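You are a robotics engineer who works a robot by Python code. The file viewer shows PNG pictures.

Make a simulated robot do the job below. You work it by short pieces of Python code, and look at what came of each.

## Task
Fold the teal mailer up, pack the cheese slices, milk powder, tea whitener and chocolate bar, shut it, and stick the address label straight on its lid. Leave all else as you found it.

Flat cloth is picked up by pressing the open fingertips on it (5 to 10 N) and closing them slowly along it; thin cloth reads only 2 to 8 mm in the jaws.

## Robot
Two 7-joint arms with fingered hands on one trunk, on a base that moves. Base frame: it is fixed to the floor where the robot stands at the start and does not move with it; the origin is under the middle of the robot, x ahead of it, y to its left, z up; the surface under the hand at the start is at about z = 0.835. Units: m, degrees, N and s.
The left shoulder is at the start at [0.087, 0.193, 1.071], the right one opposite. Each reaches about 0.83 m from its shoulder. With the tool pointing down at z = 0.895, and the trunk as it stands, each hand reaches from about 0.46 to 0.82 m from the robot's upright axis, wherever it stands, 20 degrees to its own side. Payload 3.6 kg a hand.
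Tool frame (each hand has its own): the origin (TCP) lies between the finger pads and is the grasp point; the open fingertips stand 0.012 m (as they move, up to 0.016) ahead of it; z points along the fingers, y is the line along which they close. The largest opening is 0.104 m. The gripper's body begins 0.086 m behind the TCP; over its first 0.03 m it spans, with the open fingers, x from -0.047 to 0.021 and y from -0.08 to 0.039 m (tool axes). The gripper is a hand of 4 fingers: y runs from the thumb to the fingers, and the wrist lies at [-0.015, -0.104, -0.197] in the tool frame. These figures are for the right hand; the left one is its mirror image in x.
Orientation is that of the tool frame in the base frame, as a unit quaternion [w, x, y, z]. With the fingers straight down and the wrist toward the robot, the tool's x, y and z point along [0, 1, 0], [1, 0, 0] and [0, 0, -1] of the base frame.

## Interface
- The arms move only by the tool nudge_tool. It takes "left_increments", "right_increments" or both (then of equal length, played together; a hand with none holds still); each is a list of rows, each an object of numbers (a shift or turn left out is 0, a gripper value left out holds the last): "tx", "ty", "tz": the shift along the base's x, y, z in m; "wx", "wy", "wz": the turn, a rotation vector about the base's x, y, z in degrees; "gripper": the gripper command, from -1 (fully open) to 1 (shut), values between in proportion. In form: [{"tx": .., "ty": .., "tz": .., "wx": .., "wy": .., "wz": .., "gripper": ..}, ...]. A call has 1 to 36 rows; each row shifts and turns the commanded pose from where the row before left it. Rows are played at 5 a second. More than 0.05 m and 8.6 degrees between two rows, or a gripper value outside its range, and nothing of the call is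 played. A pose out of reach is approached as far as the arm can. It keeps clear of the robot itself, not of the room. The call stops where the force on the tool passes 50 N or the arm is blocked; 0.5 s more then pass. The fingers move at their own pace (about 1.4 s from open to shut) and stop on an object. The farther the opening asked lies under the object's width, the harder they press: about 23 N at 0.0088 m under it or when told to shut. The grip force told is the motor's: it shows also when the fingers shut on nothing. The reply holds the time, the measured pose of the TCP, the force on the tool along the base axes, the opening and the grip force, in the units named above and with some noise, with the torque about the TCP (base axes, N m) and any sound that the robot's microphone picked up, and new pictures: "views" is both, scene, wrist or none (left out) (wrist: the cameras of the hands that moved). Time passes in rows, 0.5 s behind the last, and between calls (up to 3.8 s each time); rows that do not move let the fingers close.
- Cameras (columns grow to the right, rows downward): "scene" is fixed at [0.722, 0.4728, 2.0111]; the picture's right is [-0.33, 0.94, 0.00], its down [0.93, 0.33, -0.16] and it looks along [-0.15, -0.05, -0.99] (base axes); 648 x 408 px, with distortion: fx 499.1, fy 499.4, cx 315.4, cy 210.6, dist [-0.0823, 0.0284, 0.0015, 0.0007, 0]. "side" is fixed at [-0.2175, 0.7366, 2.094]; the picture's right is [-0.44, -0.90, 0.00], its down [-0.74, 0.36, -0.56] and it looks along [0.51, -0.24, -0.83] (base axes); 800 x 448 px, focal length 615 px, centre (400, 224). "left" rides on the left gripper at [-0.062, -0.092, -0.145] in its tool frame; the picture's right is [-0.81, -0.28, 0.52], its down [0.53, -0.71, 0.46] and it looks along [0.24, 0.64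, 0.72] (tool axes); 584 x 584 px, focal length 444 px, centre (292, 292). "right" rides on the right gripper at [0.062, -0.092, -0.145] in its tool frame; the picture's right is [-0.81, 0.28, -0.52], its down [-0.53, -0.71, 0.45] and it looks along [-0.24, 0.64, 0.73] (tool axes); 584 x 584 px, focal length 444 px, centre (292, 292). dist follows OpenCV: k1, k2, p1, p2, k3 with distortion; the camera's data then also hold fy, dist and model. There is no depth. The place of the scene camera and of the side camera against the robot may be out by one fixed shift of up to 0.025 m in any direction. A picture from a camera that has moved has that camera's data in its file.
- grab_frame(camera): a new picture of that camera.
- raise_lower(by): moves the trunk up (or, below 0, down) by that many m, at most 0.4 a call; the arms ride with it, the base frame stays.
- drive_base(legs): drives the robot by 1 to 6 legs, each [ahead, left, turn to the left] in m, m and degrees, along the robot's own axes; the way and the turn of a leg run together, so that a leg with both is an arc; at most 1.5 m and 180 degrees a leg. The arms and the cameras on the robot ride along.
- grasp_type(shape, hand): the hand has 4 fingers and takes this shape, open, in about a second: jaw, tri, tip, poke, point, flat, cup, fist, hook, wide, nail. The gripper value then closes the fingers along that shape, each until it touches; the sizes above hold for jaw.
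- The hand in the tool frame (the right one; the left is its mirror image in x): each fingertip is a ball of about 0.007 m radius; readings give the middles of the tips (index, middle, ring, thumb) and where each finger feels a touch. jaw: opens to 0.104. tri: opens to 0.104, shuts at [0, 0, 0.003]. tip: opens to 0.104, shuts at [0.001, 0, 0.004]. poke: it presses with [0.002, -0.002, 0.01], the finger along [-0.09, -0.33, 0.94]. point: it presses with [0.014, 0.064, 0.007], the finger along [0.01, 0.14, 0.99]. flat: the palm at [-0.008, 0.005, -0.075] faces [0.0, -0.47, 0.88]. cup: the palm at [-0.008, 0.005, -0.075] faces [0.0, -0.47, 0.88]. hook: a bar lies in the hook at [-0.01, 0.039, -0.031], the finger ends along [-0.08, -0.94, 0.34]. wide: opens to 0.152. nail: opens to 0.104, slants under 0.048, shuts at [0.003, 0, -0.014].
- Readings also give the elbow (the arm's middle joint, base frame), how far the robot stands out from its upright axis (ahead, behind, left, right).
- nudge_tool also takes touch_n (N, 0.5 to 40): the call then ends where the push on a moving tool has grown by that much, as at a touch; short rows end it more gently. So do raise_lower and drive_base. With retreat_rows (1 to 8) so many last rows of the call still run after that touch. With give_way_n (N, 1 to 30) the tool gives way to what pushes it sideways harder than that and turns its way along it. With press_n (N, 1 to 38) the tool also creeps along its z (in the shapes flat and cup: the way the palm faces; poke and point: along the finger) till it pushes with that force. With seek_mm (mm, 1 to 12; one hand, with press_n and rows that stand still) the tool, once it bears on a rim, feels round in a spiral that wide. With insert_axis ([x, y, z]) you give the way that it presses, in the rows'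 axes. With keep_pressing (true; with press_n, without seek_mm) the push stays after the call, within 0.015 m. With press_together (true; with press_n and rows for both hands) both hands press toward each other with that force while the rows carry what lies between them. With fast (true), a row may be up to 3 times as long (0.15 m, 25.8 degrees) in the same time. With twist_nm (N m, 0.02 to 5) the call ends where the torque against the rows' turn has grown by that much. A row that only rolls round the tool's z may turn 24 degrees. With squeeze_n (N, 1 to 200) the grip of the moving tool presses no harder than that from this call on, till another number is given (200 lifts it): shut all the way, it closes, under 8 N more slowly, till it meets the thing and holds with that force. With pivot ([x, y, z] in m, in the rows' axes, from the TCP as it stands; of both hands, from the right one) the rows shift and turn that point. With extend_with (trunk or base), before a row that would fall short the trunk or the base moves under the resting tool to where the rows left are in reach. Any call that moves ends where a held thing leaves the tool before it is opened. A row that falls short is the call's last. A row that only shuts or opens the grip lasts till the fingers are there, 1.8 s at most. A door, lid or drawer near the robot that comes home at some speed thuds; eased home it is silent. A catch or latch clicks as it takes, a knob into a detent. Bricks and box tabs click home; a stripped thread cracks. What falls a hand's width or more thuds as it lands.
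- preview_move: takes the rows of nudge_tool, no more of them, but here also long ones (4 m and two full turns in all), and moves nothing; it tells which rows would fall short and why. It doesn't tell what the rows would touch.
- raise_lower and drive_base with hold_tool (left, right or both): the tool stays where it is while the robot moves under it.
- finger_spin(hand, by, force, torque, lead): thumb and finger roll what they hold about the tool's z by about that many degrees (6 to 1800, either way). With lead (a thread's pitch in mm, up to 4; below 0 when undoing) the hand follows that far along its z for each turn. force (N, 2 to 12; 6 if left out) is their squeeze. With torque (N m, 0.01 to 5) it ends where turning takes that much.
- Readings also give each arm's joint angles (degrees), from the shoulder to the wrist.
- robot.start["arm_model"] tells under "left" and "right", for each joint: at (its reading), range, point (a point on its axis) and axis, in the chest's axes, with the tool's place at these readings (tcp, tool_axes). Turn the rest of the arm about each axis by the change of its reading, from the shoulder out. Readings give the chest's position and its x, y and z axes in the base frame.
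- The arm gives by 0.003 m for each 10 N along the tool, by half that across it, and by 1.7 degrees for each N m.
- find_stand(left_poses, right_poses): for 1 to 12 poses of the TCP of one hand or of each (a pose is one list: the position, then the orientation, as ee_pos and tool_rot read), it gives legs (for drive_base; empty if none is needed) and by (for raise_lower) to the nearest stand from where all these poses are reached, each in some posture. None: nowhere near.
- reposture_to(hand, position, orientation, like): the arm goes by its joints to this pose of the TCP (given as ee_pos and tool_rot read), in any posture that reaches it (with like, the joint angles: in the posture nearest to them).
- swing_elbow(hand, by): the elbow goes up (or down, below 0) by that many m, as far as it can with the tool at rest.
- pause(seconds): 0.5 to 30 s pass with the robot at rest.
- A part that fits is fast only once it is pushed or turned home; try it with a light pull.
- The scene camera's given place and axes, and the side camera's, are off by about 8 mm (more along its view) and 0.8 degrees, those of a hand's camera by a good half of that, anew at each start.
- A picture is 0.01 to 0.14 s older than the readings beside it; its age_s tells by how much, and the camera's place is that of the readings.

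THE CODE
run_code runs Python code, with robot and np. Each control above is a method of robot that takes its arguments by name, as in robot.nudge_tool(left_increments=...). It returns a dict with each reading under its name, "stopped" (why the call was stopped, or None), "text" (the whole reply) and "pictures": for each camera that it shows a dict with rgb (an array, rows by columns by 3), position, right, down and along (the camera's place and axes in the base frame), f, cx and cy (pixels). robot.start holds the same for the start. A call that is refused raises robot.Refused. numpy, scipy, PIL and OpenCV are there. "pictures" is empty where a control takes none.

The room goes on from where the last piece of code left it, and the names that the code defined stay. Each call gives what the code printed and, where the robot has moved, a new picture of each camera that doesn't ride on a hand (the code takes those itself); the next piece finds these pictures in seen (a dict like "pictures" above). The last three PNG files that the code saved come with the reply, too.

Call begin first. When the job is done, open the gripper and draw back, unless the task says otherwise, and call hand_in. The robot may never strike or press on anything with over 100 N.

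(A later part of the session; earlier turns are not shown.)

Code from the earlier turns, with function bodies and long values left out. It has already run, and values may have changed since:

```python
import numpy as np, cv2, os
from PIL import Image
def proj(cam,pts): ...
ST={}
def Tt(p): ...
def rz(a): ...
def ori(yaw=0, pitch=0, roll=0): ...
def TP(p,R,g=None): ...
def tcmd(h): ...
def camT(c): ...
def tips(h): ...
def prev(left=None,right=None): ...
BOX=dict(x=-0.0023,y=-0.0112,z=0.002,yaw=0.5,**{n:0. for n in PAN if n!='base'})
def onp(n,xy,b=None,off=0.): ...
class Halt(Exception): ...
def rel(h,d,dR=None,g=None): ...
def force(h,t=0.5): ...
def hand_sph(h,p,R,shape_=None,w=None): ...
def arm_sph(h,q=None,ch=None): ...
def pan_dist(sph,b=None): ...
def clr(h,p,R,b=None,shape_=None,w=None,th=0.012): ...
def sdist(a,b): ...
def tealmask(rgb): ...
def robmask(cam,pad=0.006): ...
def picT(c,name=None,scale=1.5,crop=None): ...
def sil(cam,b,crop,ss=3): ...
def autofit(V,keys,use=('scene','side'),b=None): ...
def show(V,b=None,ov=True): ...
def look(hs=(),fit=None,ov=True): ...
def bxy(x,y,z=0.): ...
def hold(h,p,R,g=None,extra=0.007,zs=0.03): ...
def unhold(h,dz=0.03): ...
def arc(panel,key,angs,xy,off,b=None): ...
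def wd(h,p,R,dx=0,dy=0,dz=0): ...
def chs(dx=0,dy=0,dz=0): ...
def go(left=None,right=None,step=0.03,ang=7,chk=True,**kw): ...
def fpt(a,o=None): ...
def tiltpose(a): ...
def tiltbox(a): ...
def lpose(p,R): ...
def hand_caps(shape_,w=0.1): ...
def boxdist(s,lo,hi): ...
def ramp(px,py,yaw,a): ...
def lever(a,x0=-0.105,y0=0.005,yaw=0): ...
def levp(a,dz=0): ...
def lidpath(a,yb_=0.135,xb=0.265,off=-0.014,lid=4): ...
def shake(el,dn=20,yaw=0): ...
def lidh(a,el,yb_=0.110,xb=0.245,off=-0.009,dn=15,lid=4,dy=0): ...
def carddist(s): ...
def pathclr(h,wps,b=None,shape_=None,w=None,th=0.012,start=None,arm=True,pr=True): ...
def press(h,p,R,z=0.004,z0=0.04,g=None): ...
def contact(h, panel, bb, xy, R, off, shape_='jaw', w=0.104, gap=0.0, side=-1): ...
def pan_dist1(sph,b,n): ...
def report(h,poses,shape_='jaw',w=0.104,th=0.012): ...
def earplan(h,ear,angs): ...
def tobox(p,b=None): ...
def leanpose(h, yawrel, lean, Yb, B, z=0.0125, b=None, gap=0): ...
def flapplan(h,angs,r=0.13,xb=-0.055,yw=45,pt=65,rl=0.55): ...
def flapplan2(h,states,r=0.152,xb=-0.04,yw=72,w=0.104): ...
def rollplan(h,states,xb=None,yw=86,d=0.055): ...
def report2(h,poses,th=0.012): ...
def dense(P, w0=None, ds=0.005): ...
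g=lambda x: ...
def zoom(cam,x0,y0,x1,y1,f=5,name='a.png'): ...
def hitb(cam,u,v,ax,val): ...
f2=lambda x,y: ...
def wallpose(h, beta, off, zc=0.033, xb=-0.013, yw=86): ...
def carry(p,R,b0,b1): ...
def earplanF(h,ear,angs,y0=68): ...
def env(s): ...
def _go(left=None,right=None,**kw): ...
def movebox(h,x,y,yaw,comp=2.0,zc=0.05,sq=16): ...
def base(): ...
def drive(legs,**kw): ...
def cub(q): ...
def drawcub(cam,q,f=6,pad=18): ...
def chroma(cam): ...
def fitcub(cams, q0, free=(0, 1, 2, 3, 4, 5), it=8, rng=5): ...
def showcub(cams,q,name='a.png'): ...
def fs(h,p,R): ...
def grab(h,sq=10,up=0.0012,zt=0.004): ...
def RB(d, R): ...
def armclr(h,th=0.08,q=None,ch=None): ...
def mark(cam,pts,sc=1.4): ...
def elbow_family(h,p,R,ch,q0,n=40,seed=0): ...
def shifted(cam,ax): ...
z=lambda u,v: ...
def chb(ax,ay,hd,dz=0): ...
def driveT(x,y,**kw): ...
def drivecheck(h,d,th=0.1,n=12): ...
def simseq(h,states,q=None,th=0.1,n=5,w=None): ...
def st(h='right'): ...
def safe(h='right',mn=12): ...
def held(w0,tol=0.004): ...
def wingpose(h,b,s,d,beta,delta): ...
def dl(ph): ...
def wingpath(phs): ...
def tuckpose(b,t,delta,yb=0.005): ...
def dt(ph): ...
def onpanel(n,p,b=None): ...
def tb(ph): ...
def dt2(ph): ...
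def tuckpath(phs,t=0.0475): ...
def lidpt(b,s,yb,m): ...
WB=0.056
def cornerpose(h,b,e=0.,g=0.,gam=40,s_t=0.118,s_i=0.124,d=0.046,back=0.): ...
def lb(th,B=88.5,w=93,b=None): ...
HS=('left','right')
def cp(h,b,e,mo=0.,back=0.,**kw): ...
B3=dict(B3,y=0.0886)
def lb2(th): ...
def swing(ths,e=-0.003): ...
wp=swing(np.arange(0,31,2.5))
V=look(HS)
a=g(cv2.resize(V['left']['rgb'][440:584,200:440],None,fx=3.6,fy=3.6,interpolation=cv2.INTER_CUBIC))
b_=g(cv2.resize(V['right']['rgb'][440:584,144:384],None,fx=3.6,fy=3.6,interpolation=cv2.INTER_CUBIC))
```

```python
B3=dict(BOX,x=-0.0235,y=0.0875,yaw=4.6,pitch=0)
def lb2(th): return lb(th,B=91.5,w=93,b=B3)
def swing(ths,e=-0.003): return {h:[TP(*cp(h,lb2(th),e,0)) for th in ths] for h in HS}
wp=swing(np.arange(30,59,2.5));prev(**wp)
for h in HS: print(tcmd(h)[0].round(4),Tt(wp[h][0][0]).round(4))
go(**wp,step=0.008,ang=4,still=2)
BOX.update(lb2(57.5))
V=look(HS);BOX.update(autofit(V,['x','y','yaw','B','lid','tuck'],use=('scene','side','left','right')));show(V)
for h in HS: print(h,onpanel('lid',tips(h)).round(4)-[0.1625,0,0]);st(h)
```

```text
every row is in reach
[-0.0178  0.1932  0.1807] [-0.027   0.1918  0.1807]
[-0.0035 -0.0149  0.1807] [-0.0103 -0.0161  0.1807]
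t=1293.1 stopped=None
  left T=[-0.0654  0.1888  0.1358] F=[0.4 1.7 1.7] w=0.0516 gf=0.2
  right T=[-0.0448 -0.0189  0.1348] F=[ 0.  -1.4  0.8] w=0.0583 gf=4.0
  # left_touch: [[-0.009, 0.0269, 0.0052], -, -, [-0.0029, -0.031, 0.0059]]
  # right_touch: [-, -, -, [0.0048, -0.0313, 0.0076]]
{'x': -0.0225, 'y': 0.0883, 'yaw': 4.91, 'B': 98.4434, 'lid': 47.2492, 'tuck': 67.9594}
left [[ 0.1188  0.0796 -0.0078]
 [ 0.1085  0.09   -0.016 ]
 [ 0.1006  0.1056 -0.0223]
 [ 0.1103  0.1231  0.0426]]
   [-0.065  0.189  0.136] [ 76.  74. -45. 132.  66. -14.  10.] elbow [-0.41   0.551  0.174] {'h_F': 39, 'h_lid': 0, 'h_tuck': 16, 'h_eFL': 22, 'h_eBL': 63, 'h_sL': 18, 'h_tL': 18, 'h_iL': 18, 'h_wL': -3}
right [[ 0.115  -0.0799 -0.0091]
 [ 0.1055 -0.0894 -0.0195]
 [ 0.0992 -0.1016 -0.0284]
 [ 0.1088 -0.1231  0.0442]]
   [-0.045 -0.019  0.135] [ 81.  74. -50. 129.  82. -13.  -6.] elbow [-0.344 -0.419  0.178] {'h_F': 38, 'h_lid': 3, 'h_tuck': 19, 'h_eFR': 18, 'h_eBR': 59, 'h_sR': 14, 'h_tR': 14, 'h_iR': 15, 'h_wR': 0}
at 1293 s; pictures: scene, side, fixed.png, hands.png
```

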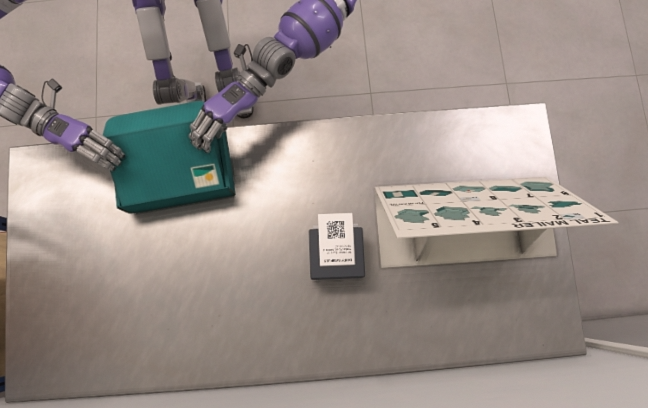

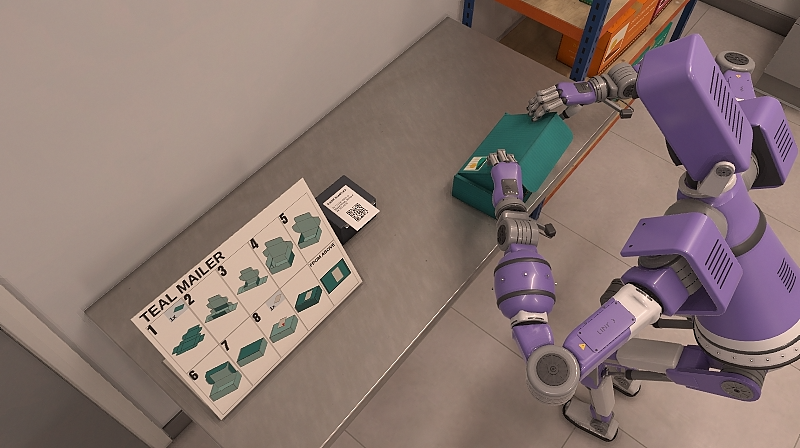

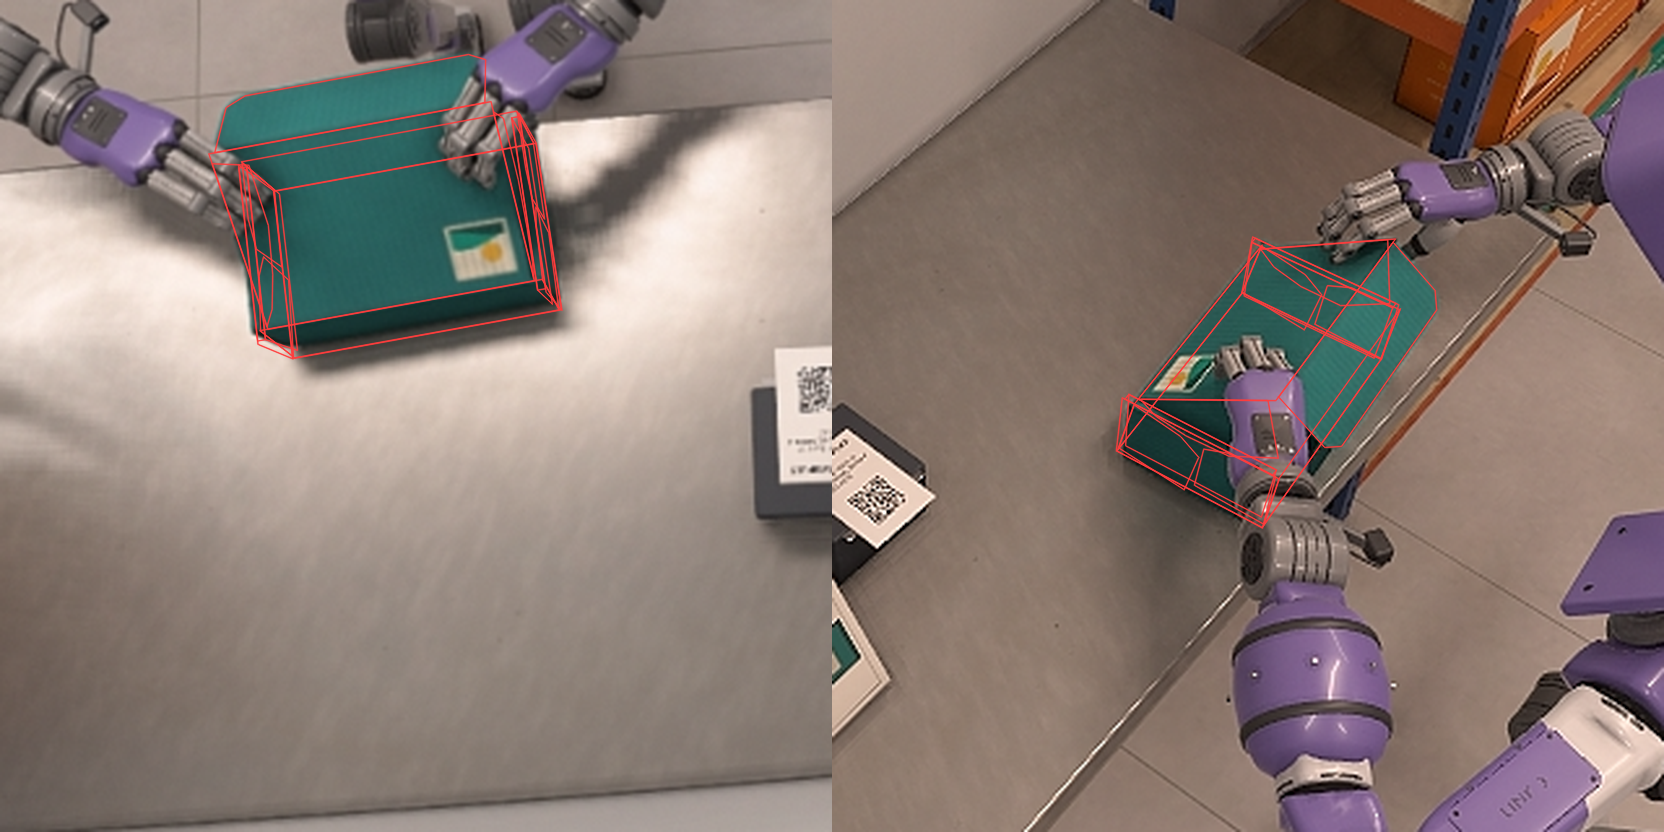

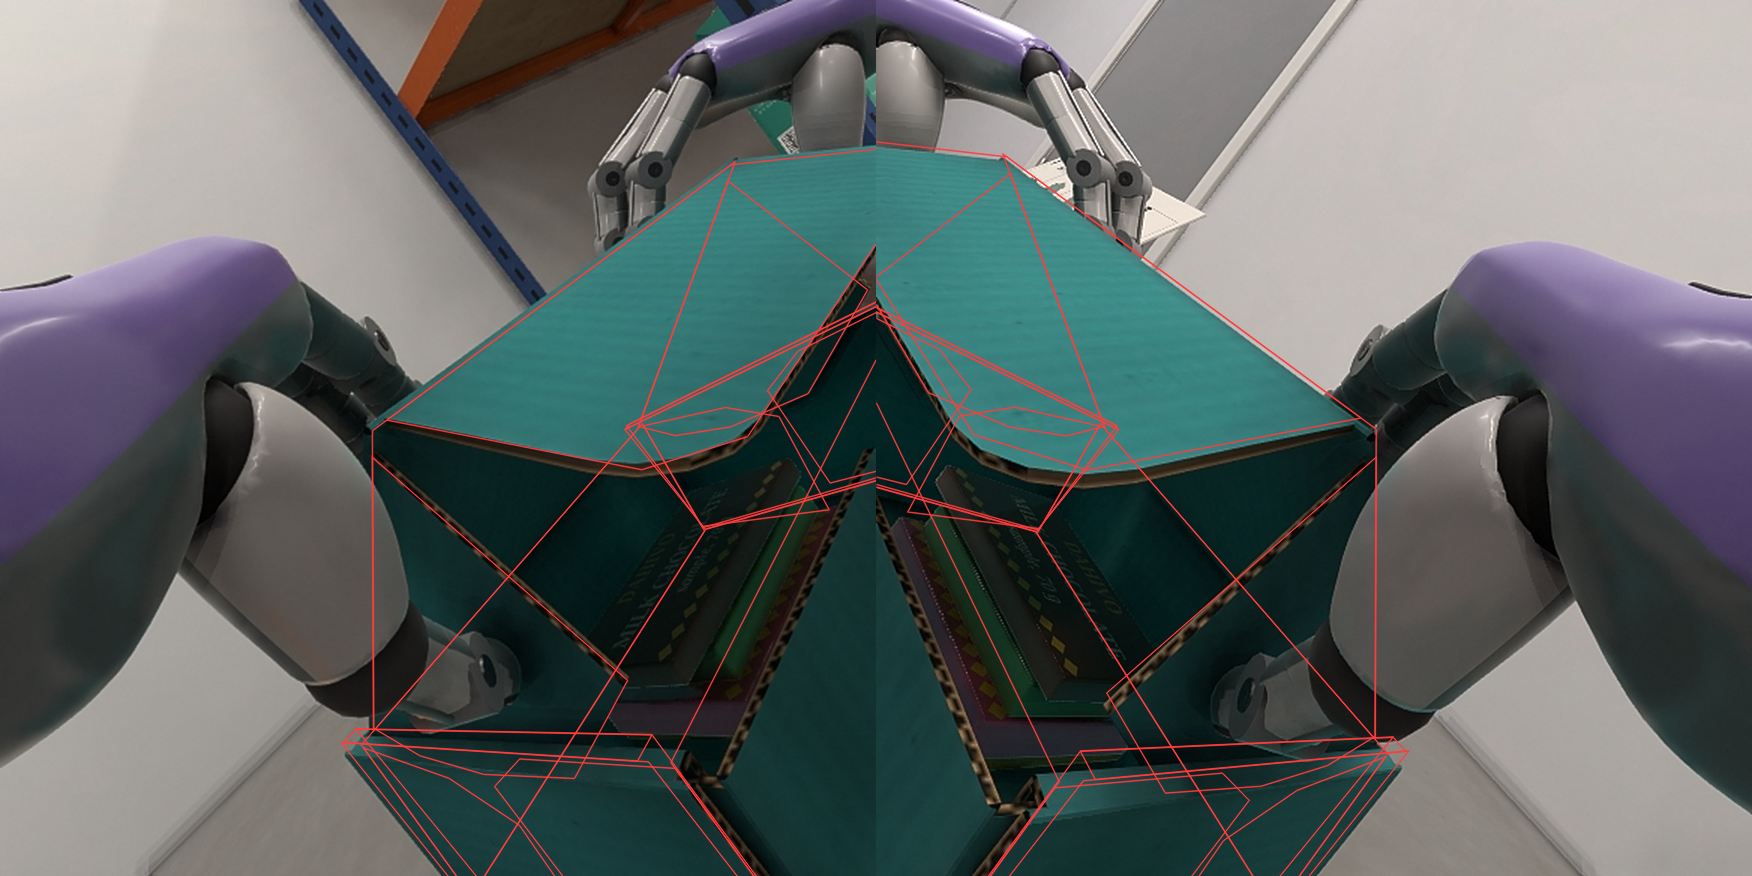

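```python
p,R=tcmd('right');yb=rz(BOX['yaw']).apply([0,1,0])
wp=[TP(p-yb*0.008+[0,0,0.004],R),TP(p-yb*0.03+[0,0,0.035],R),TP(bxy(-0.11,-0.12,0.22),rz(BOX['yaw'])*ori(15,15))]
pathclr('right',wp,th=0.03,w=WB);prev(right=wp)
go(right=wp[0],step=0.003,quiet=True);go(right=wp[1:],step=0.02,still=1,quiet=True)
print(force('left'),ST['left_touch'])
BOX.update(B=92,lid=54,x=-0.027,wR=90)
V=look(HS);BOX.update(autofit(V,['x','y','yaw','B','F','lid','tuck'],use=('scene','side','left','right')));show(V)
```

```text
right [{'lid': 5, 'tuck': 20, 'eFR': 24, 'sR': 20, 'tR': 20, 'iR': 22, 'wR': 7}, {'lid': 11, 'tuck': 25, 'sR': 28, 'tR': 28, 'wR': 12}, {'lid': 25, 'tuck': 25, 'wR': 24}]
every row is in reach
t=1294.4 stopped=stopped in row 3 (right hand): the held thing left the tool; the commanded pose is now the measured one
  right T=[-0.0462 -0.0252  0.1383] F=[ 0.4 -0.7  0. ] w=0.0542 gf=0.0
  # left_touch: [[-0.0087, 0.0272, 0.0048], -, -, [-0.0027, -0.0308, 0.0059]]
  # stopped in row 3 (right hand): the held thing left the tool; the commanded pose is now the measured one
Traceback (most recent call last):
  File "code198", line 4, in <module>
    go(right=wp[0],step=0.003,quiet=True);go(right=wp[1:],step=0.02,still=1,quiet=True)
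    ~~^^^^^^^^^^^^^^^^^^^^^^^^^^^^^^^^^^^
  File "code33", line 11, in go
    return _go(left=left,right=right,step=step,ang=ang,**kw)
  File "code121", line 3, in _go
    try: return _go1(left=left,right=right,**kw)
                ~~~~^^^^^^^^^^^^^^^^^^^^^^^^^^^^
  File "code17", line 23, in go
    if bad or(r['stopped'] and 'touch_n' not in kw): raise Halt()
                                                     ^^^^^^^^^^^^
Halt
at 1294 s; pictures: scene, side
```

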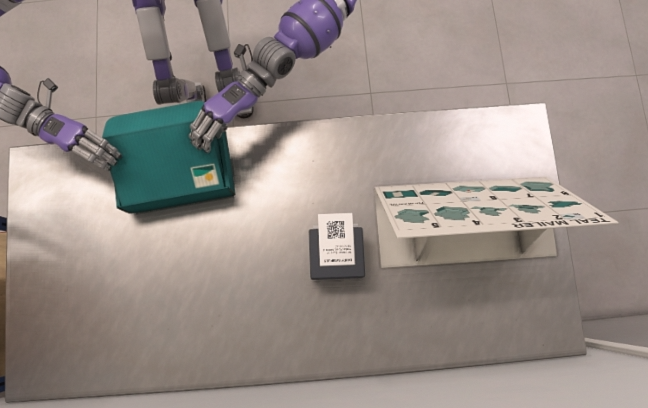

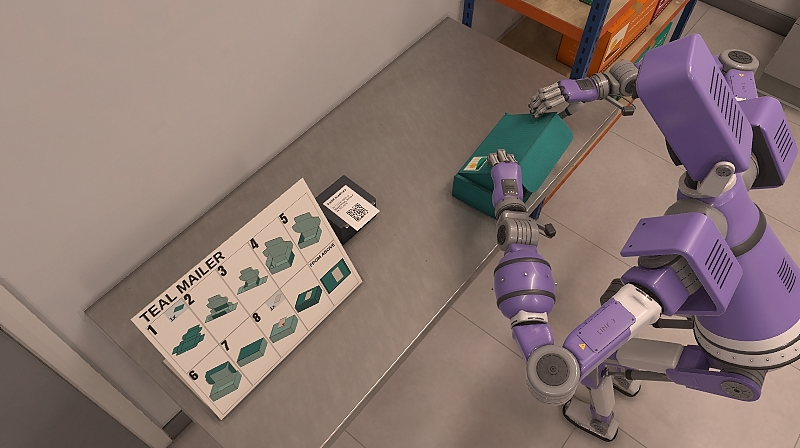

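```python
go(right=wp[1:],step=0.02,still=1,quiet=True)
print(force('left'),ST['left_touch'])
BOX.update(B=92,lid=54,x=-0.027,wR=90)
V=look(HS);BOX.update(autofit(V,['x','y','yaw','B','F','lid','tuck'],use=('scene','side','left','right')));show(V)
```

```text
PREVIEW (9 rows): right hand would fall short: row 7 (row 7: joint 4 at its end (1 is at the shoulder); short by 0.008 m and 3.0 degrees; another posture of the arm reaches the last pose; with extend_with the robot looks for a place from which the rows are in reach)
Traceback (most recent call last):
  File "code199", line 1, in <module>
    go(right=wp[1:],step=0.02,still=1,quiet=True)
    ~~^^^^^^^^^^^^^^^^^^^^^^^^^^^^^^^^^^^^^^^^^^^
  File "code33", line 10, in go
    print('PREVIEW (%d rows):'%n,'\n'.join(l for l in t.split('\n') if 'fingertips at' not in l));raise Halt()
                                                                                                  ^^^^^^^^^^^^
Halt
at 1294 s; pictures: scene, side
```

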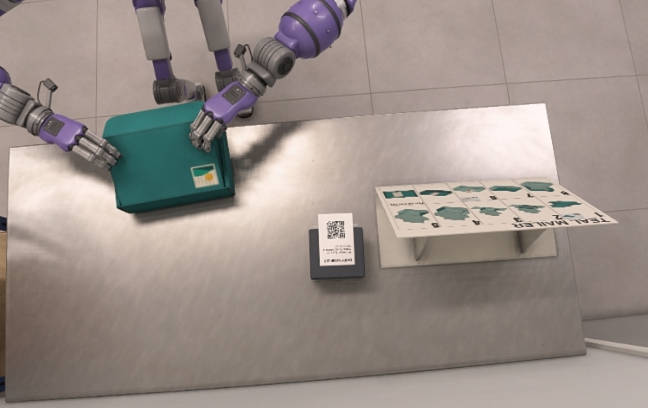

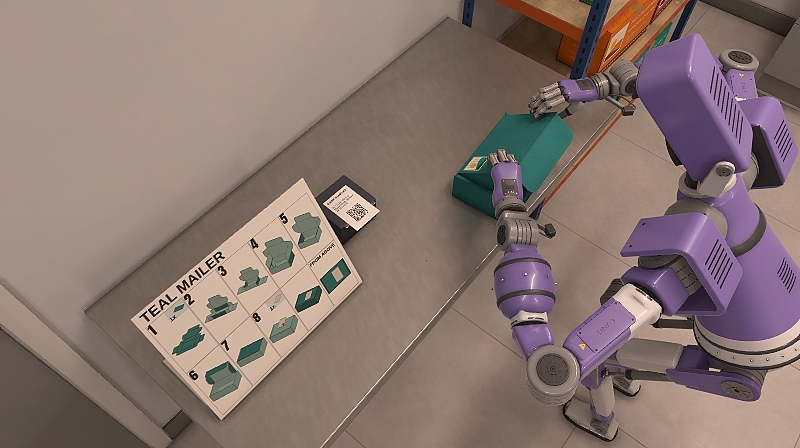

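```python
go(right=wp[1],step=0.02,quiet=True)
drive([[-0.035,0,-14]],hold_tool='both')
print(force('left'),ST['left_touch']);st('left');st('right')
go(right=wp[2],step=0.02,still=1,quiet=True)
BOX.update(B=92,lid=54,x=-0.027,wR=90)
V=look(HS);BOX.update(autofit(V,['x','y','yaw','B','F','lid','tuck'],use=('scene','side','left','right')));show(V)
```

```text
stopped None base (array([-0.57018028,  0.0538102 ]), -3.6000000000000014) ['stands out: [0.578, 0.283, 0.571, 0.533]']
[0.07775701 0.59266673 1.32      ] [[-0.0091, 0.0272, 0.0046], None, None, [-0.0037, -0.0309, 0.0064]]
   [-0.066  0.189  0.136] [ 65.  86. -38. 133.  57.  -5.  23.] elbow [-0.416  0.55   0.218] {'h_F': 39, 'h_lid': -1, 'h_tuck': 16, 'h_eFL': 22, 'h_eBL': 63, 'h_sL': 18, 'h_tL': 18, 'h_iL': 18, 'h_wL': -3}
   [-0.043 -0.049  0.171] [ 90.  62. -49. 120. 100. -25. -22.] elbow [-0.365 -0.416  0.163] {'h_F': 71, 'h_lid': 29, 'h_tuck': 37, 'h_eFR': 62, 'h_sR': 58, 'h_tR': 58, 'h_iR': 61, 'h_wR': 28}
{'x': -0.0385, 'y': 0.0875, 'yaw': 6.5407, 'B': 90.0906, 'F': 85.8738, 'lid': 55.7913, 'tuck': 66.4966}
at 1300 s; pictures: scene, side, fixed.png, hands.png
```

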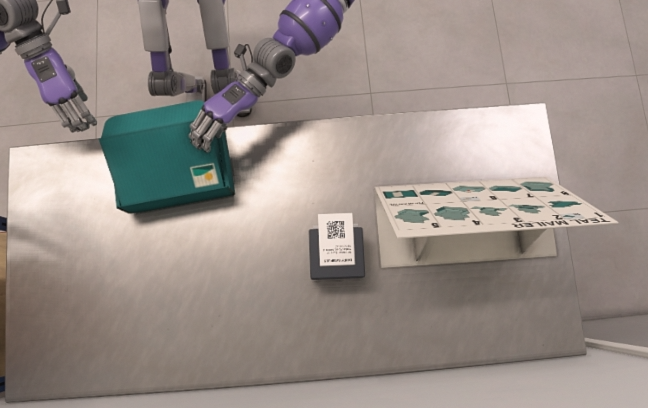

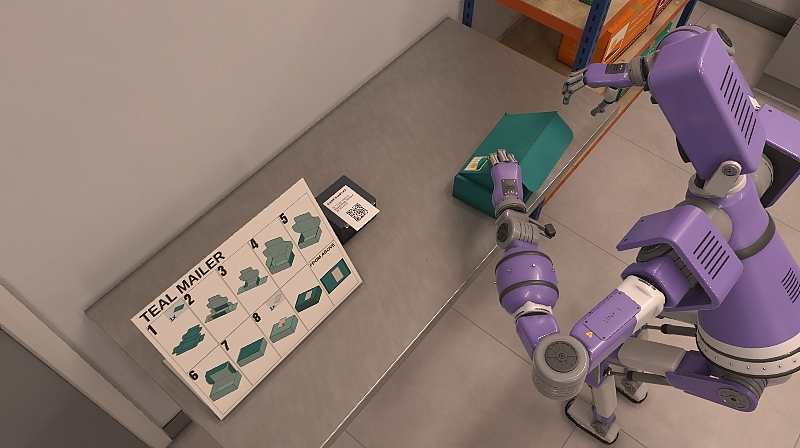

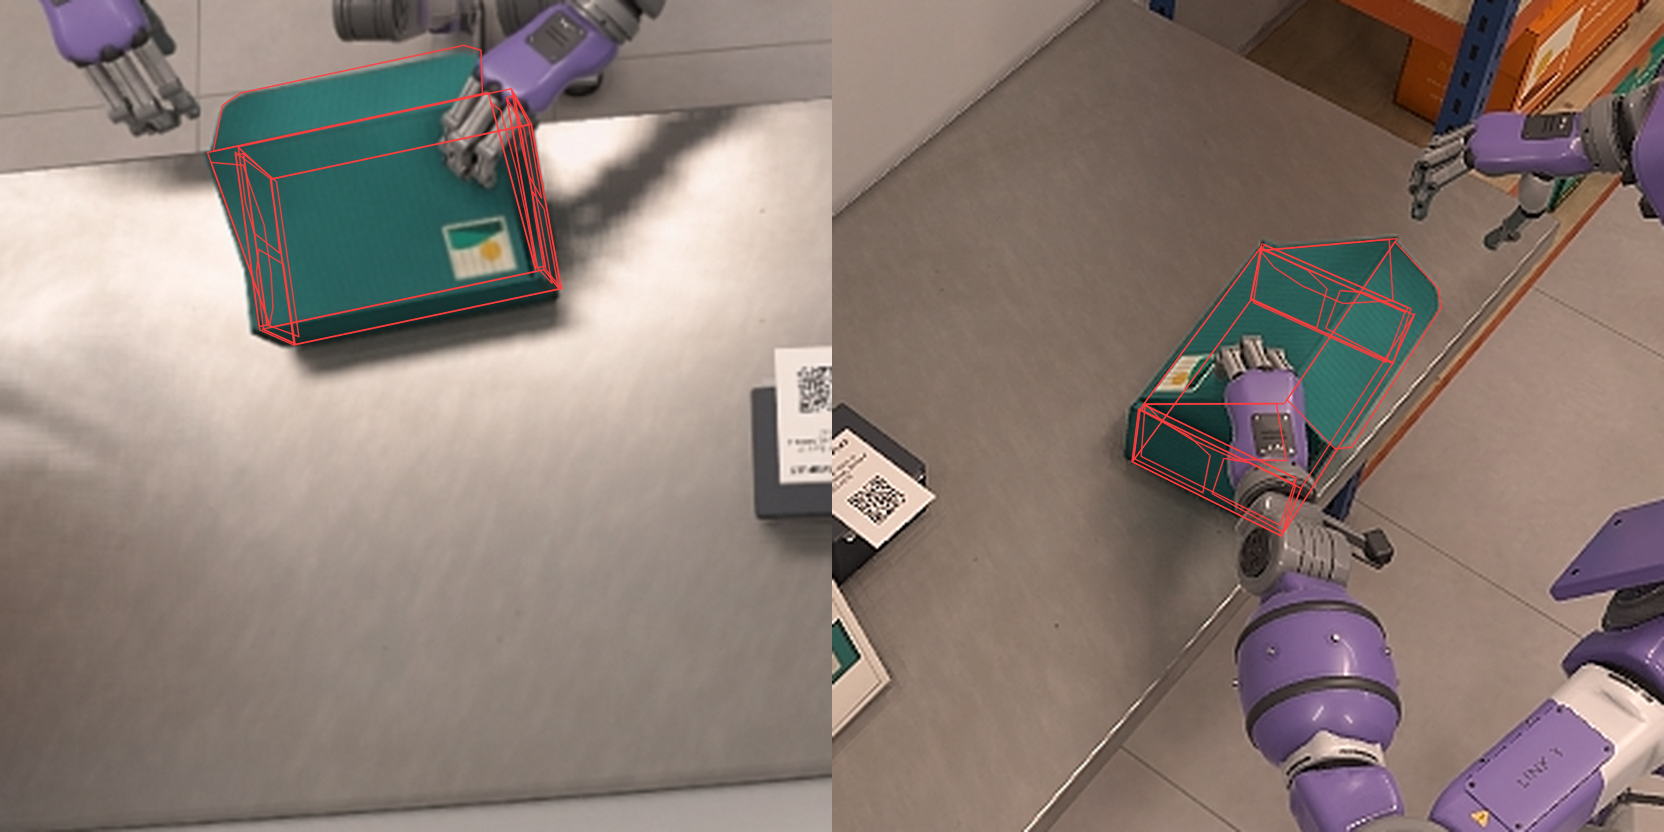

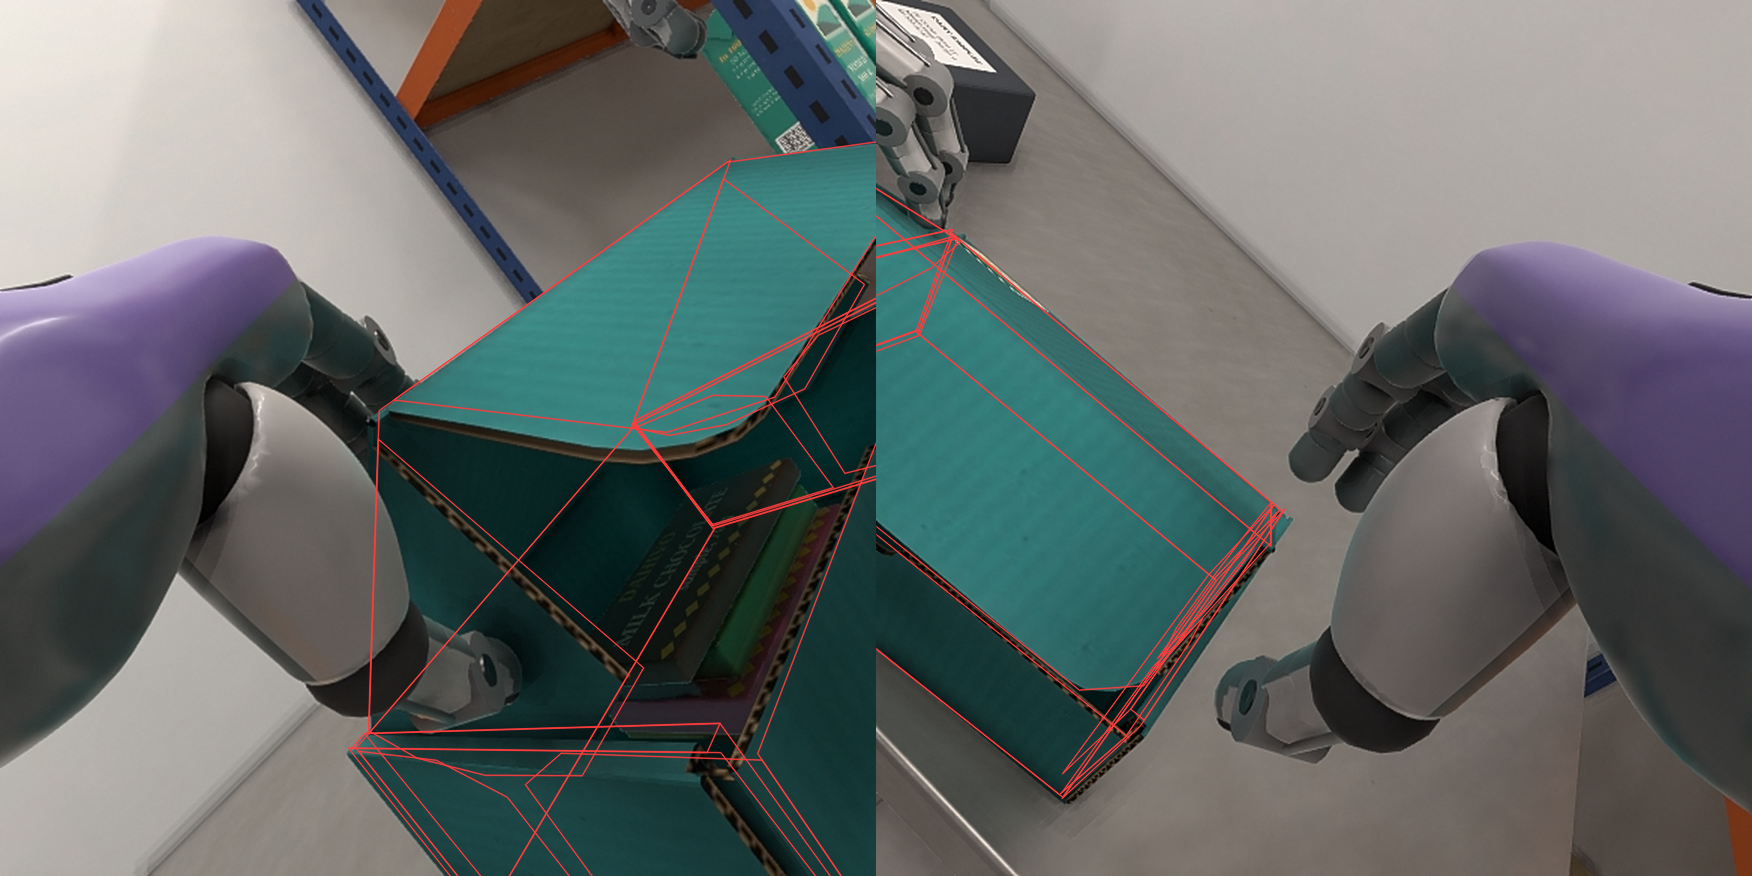

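```python
zoom(V['right'],80,320,300,560,4,'a.png')
zoom(V['left'],220,250,584,584,3,'b.png')
a=g(cv2.resize(V['scene']['rgb'][90:225,90:245],None,fx=6,fy=6,interpolation=cv2.INTER_CUBIC));b_=g(cv2.resize(V['side']['rgb'][100:235,440:585],None,fx=6,fy=6,interpolation=cv2.INTER_CUBIC))
Image.fromarray(np.hstack([a,b_])).save('c.png')
```

```text
at 1300 s; pictures: a.png, b.png, c.png
```

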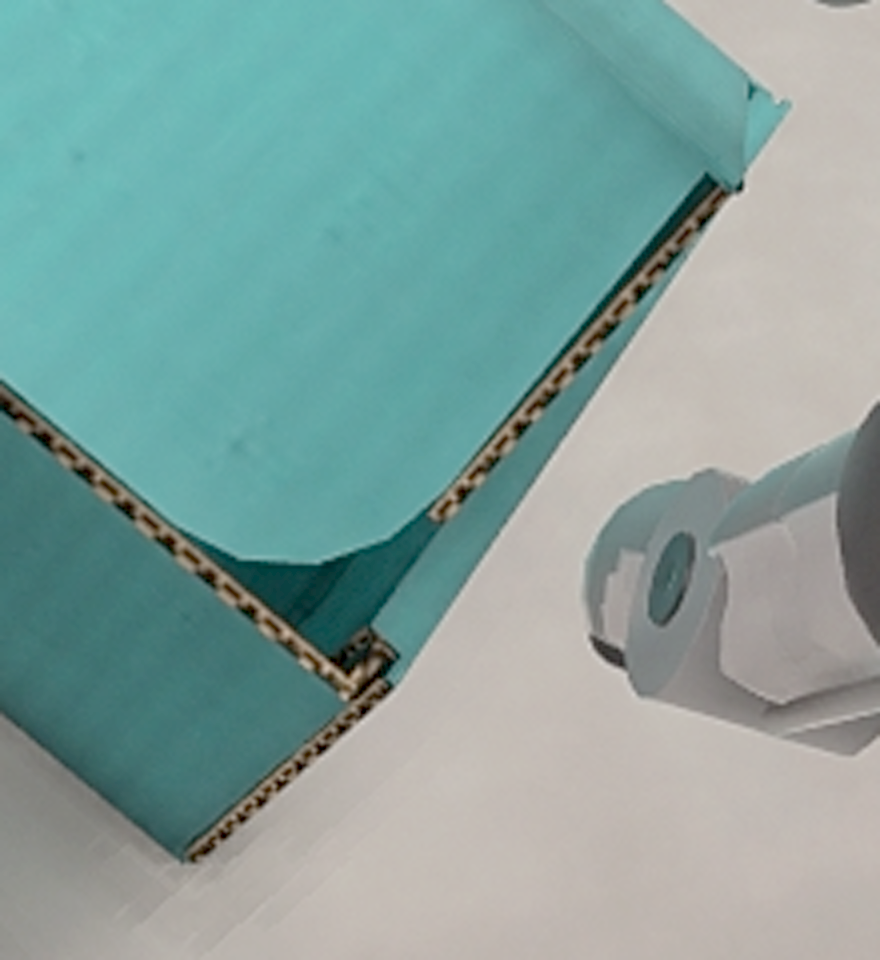

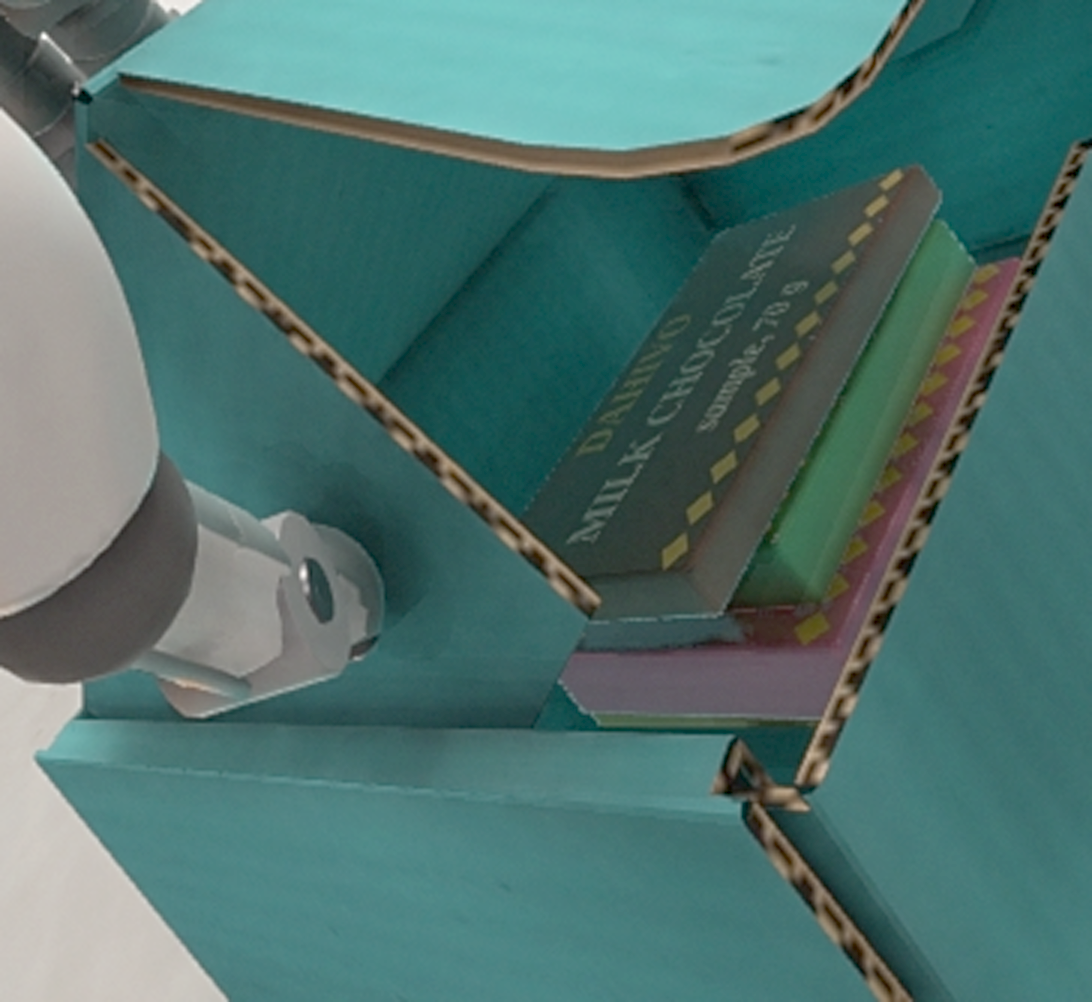

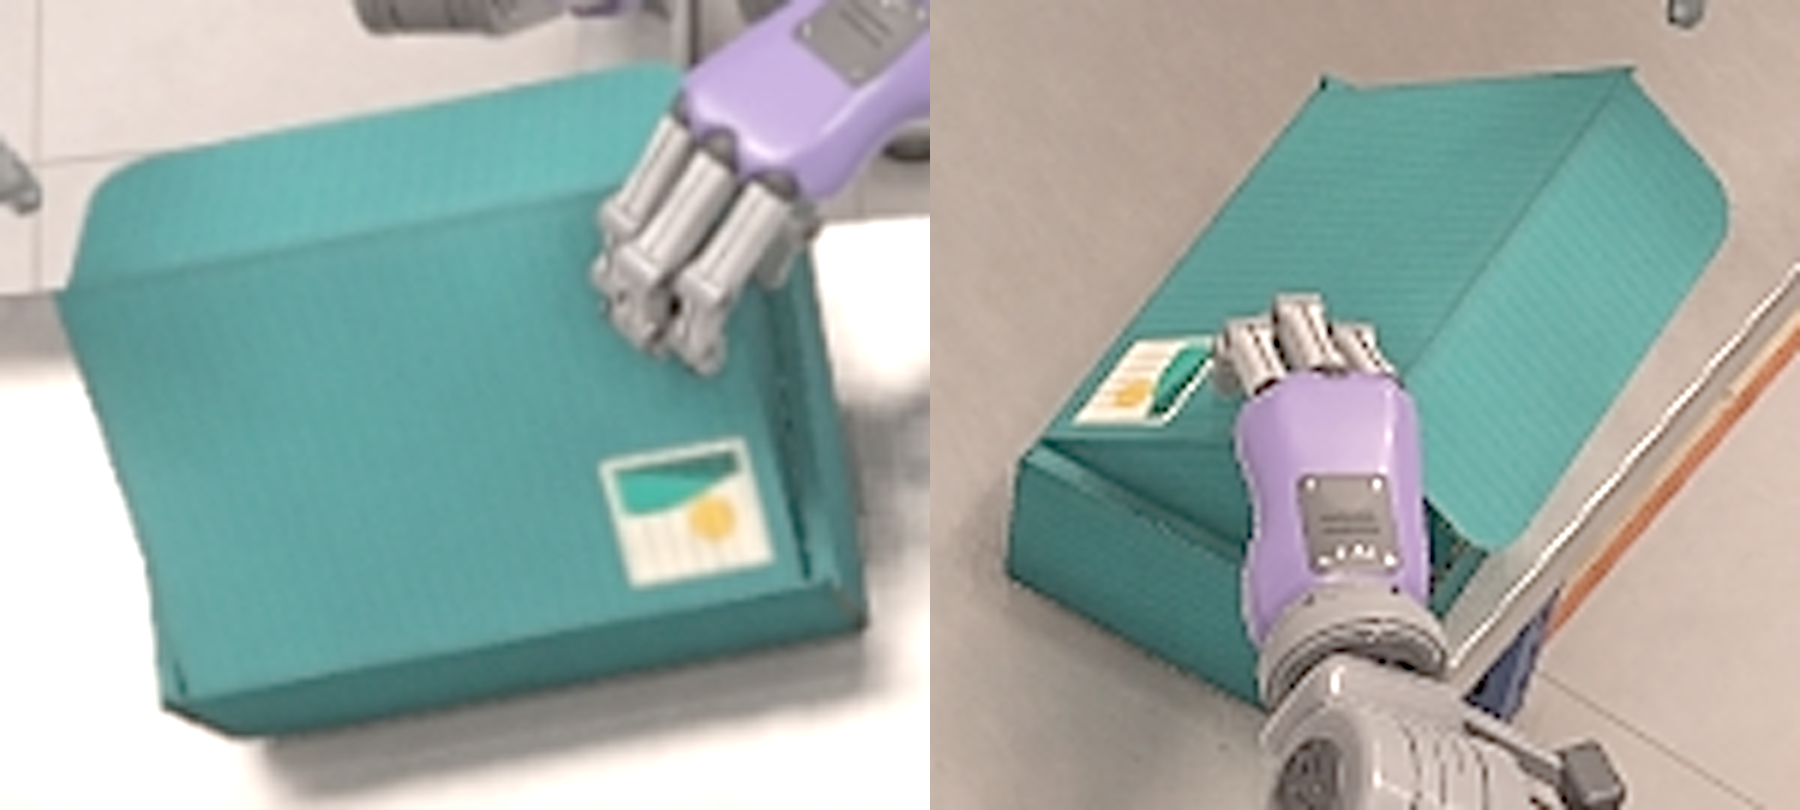

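```python
from scipy.optimize import least_squares
def zp(x0,y0,f,off=0): return lambda u,v:(x0+(u-off+0.5)/f-0.5,y0+(v+0.5)/f-0.5)
def ptfit(obs,keys,b=None):
    b=dict(b or BOX);sc=np.array([0.001 if k in 'xyz' else 1. for k in keys]);x0=np.array([b.get(k,0.) for k in keys],float)
    def f(x):
        bb=dict(b);bb.update(zip(keys,x0+x*sc));r=[]
        for cam,uv,(n,xy,off) in obs:
            P=onp(n,xy,bb,off);r+=list((proj(cam,P)[0]-uv)*np.linalg.norm(P-cam['position'])/cam['f']*1000)
        return np.r_[r,0.01*x]
    s=least_squares(f,np.zeros(len(keys)),loss='soft_l1',f_scale=1.5);b.update(zip(keys,x0+s.x*sc))
    print({k:round(float(b[k]),4) for k in keys});print('mm',f(s.x)[:2*len(obs)].reshape(-1,2).round(1).tolist());return b
zr,zl,zs,zd=zp(80,320,4),zp(220,250,3),zp(90,90,6),zp(440,100,6,930)
obs=[(V['right'],zr(190,862),('base',(-0.082,-0.1285),-0.0015)),(V['right'],zr(350,697),('F',(-0.1625,-0.1235),0)),(V['right'],zr(790,104),('sR',(0.082,-0.21),-0.0015)),(V['right'],zr(398,682),('sR',(-0.08,-0.21),-0.0015)),(V['right'],zr(740,187),('lid',(0.3225,-0.118),-0.001)),(V['right'],zr(437,520),('wR',(0.29,-0.19),0)),
(V['left'],zl(85,95),('lid',(0.3225,0.118),-0.001)),(V['left'],zl(596,607),('wL',(0.29,0.19),0)),(V['left'],zl(37,757),('sL',(0.082,0.21),-0.0015)),(V['left'],zl(745,815),('sL',(-0.08,0.21),-0.0015)),(V['left'],zl(812,790),('F',(-0.1625,0.1235),0)),
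(V['scene'],zs(55,297),('lid',(0.3225,-0.118),-0.001)),(V['scene'],zs(163,708),('sR',(0.082,-0.21),-0.0015)),(V['scene'],zs(235,738),('base',(0.083,-0.1285),-0.0015)),(V['scene'],zs(866,625),('base',(0.083,0.1285),-0.0015)),(V['scene'],zs(835,583),('sL',(0.082,0.21),-0.0015)),
(V['side'],zd(1633,68),('lid',(0.3225,-0.118),-0.001)),(V['side'],zd(1325,73),('sR',(0.082,-0.21),-0.0015)),(V['side'],zd(1008,572),('base',(0.083,0.1285),-0.0015)),(V['side'],zd(1018,460),('sL',(0.082,0.21),-0.0015))]
bA=ptfit(obs,['x','y','yaw','B','F','lid','wL','wR'],dict(BOX,pitch=0))
bB=ptfit(obs,['x','y','z','yaw','pitch','B','F','lid','wL','wR'],dict(BOX,pitch=0))
BOX.update(bA);BOX.update(autofit(V,['tuck'],use=('scene','side','left','right')));show(V)
print(onpanel('lid',tips('left')).round(4)-[0.1625,0,0])
```

```text
{'x': -0.0352, 'y': 0.0848, 'yaw': 5.0887, 'B': 89.014, 'F': 85.0233, 'lid': 57.7738, 'wL': 92.185, 'wR': 88.6432}
mm [[-1.5, -0.2], [-1.9, -1.7], [0.2, -1.6], [0.9, -4.2], [-0.2, -0.1], [0.6, -0.8], [0.5, -0.1], [-0.5, -0.3], [-0.2, -5.6], [-4.3, -6.3], [0.4, -5.8], [0.1, -0.6], [-0.5, -1.8], [4.0, 1.6], [1.7, 0.6], [-0.9, -1.4], [0.2, 0.5], [2.0, 0.0], [1.3, 0.8], [4.2, -3.8]]
{'x': -0.0327, 'y': 0.0844, 'z': -0.0025, 'yaw': 5.1507, 'pitch': -1.2315, 'B': 90.4787, 'F': 87.6047, 'lid': 53.9214, 'wL': 91.0891, 'wR': 89.2497}
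mm [[-1.6, 0.1], [-1.3, -2.5], [-0.6, -0.1], [-1.0, -1.7], [0.6, 0.1], [0.1, -0.1], [0.9, -0.2], [0.1, 0.1], [1.9, -3.7], [-0.2, -1.5], [0.7, -1.2], [-0.5, 0.2], [0.2, -0.4], [4.9, 4.9], [1.9, 3.5], [-0.8, -0.2], [-0.1, -0.1], [1.1, 1.4], [-0.6, 1.0], [3.8, -2.7]]
{'tuck': 64.4659}
[[ 0.1184  0.0813 -0.01  ]
 [ 0.1082  0.0922 -0.0173]
 [ 0.1     0.1078 -0.0234]
 [ 0.1109  0.1256  0.0412]]
at 1300 s; pictures: fixed.png, hands.png
```

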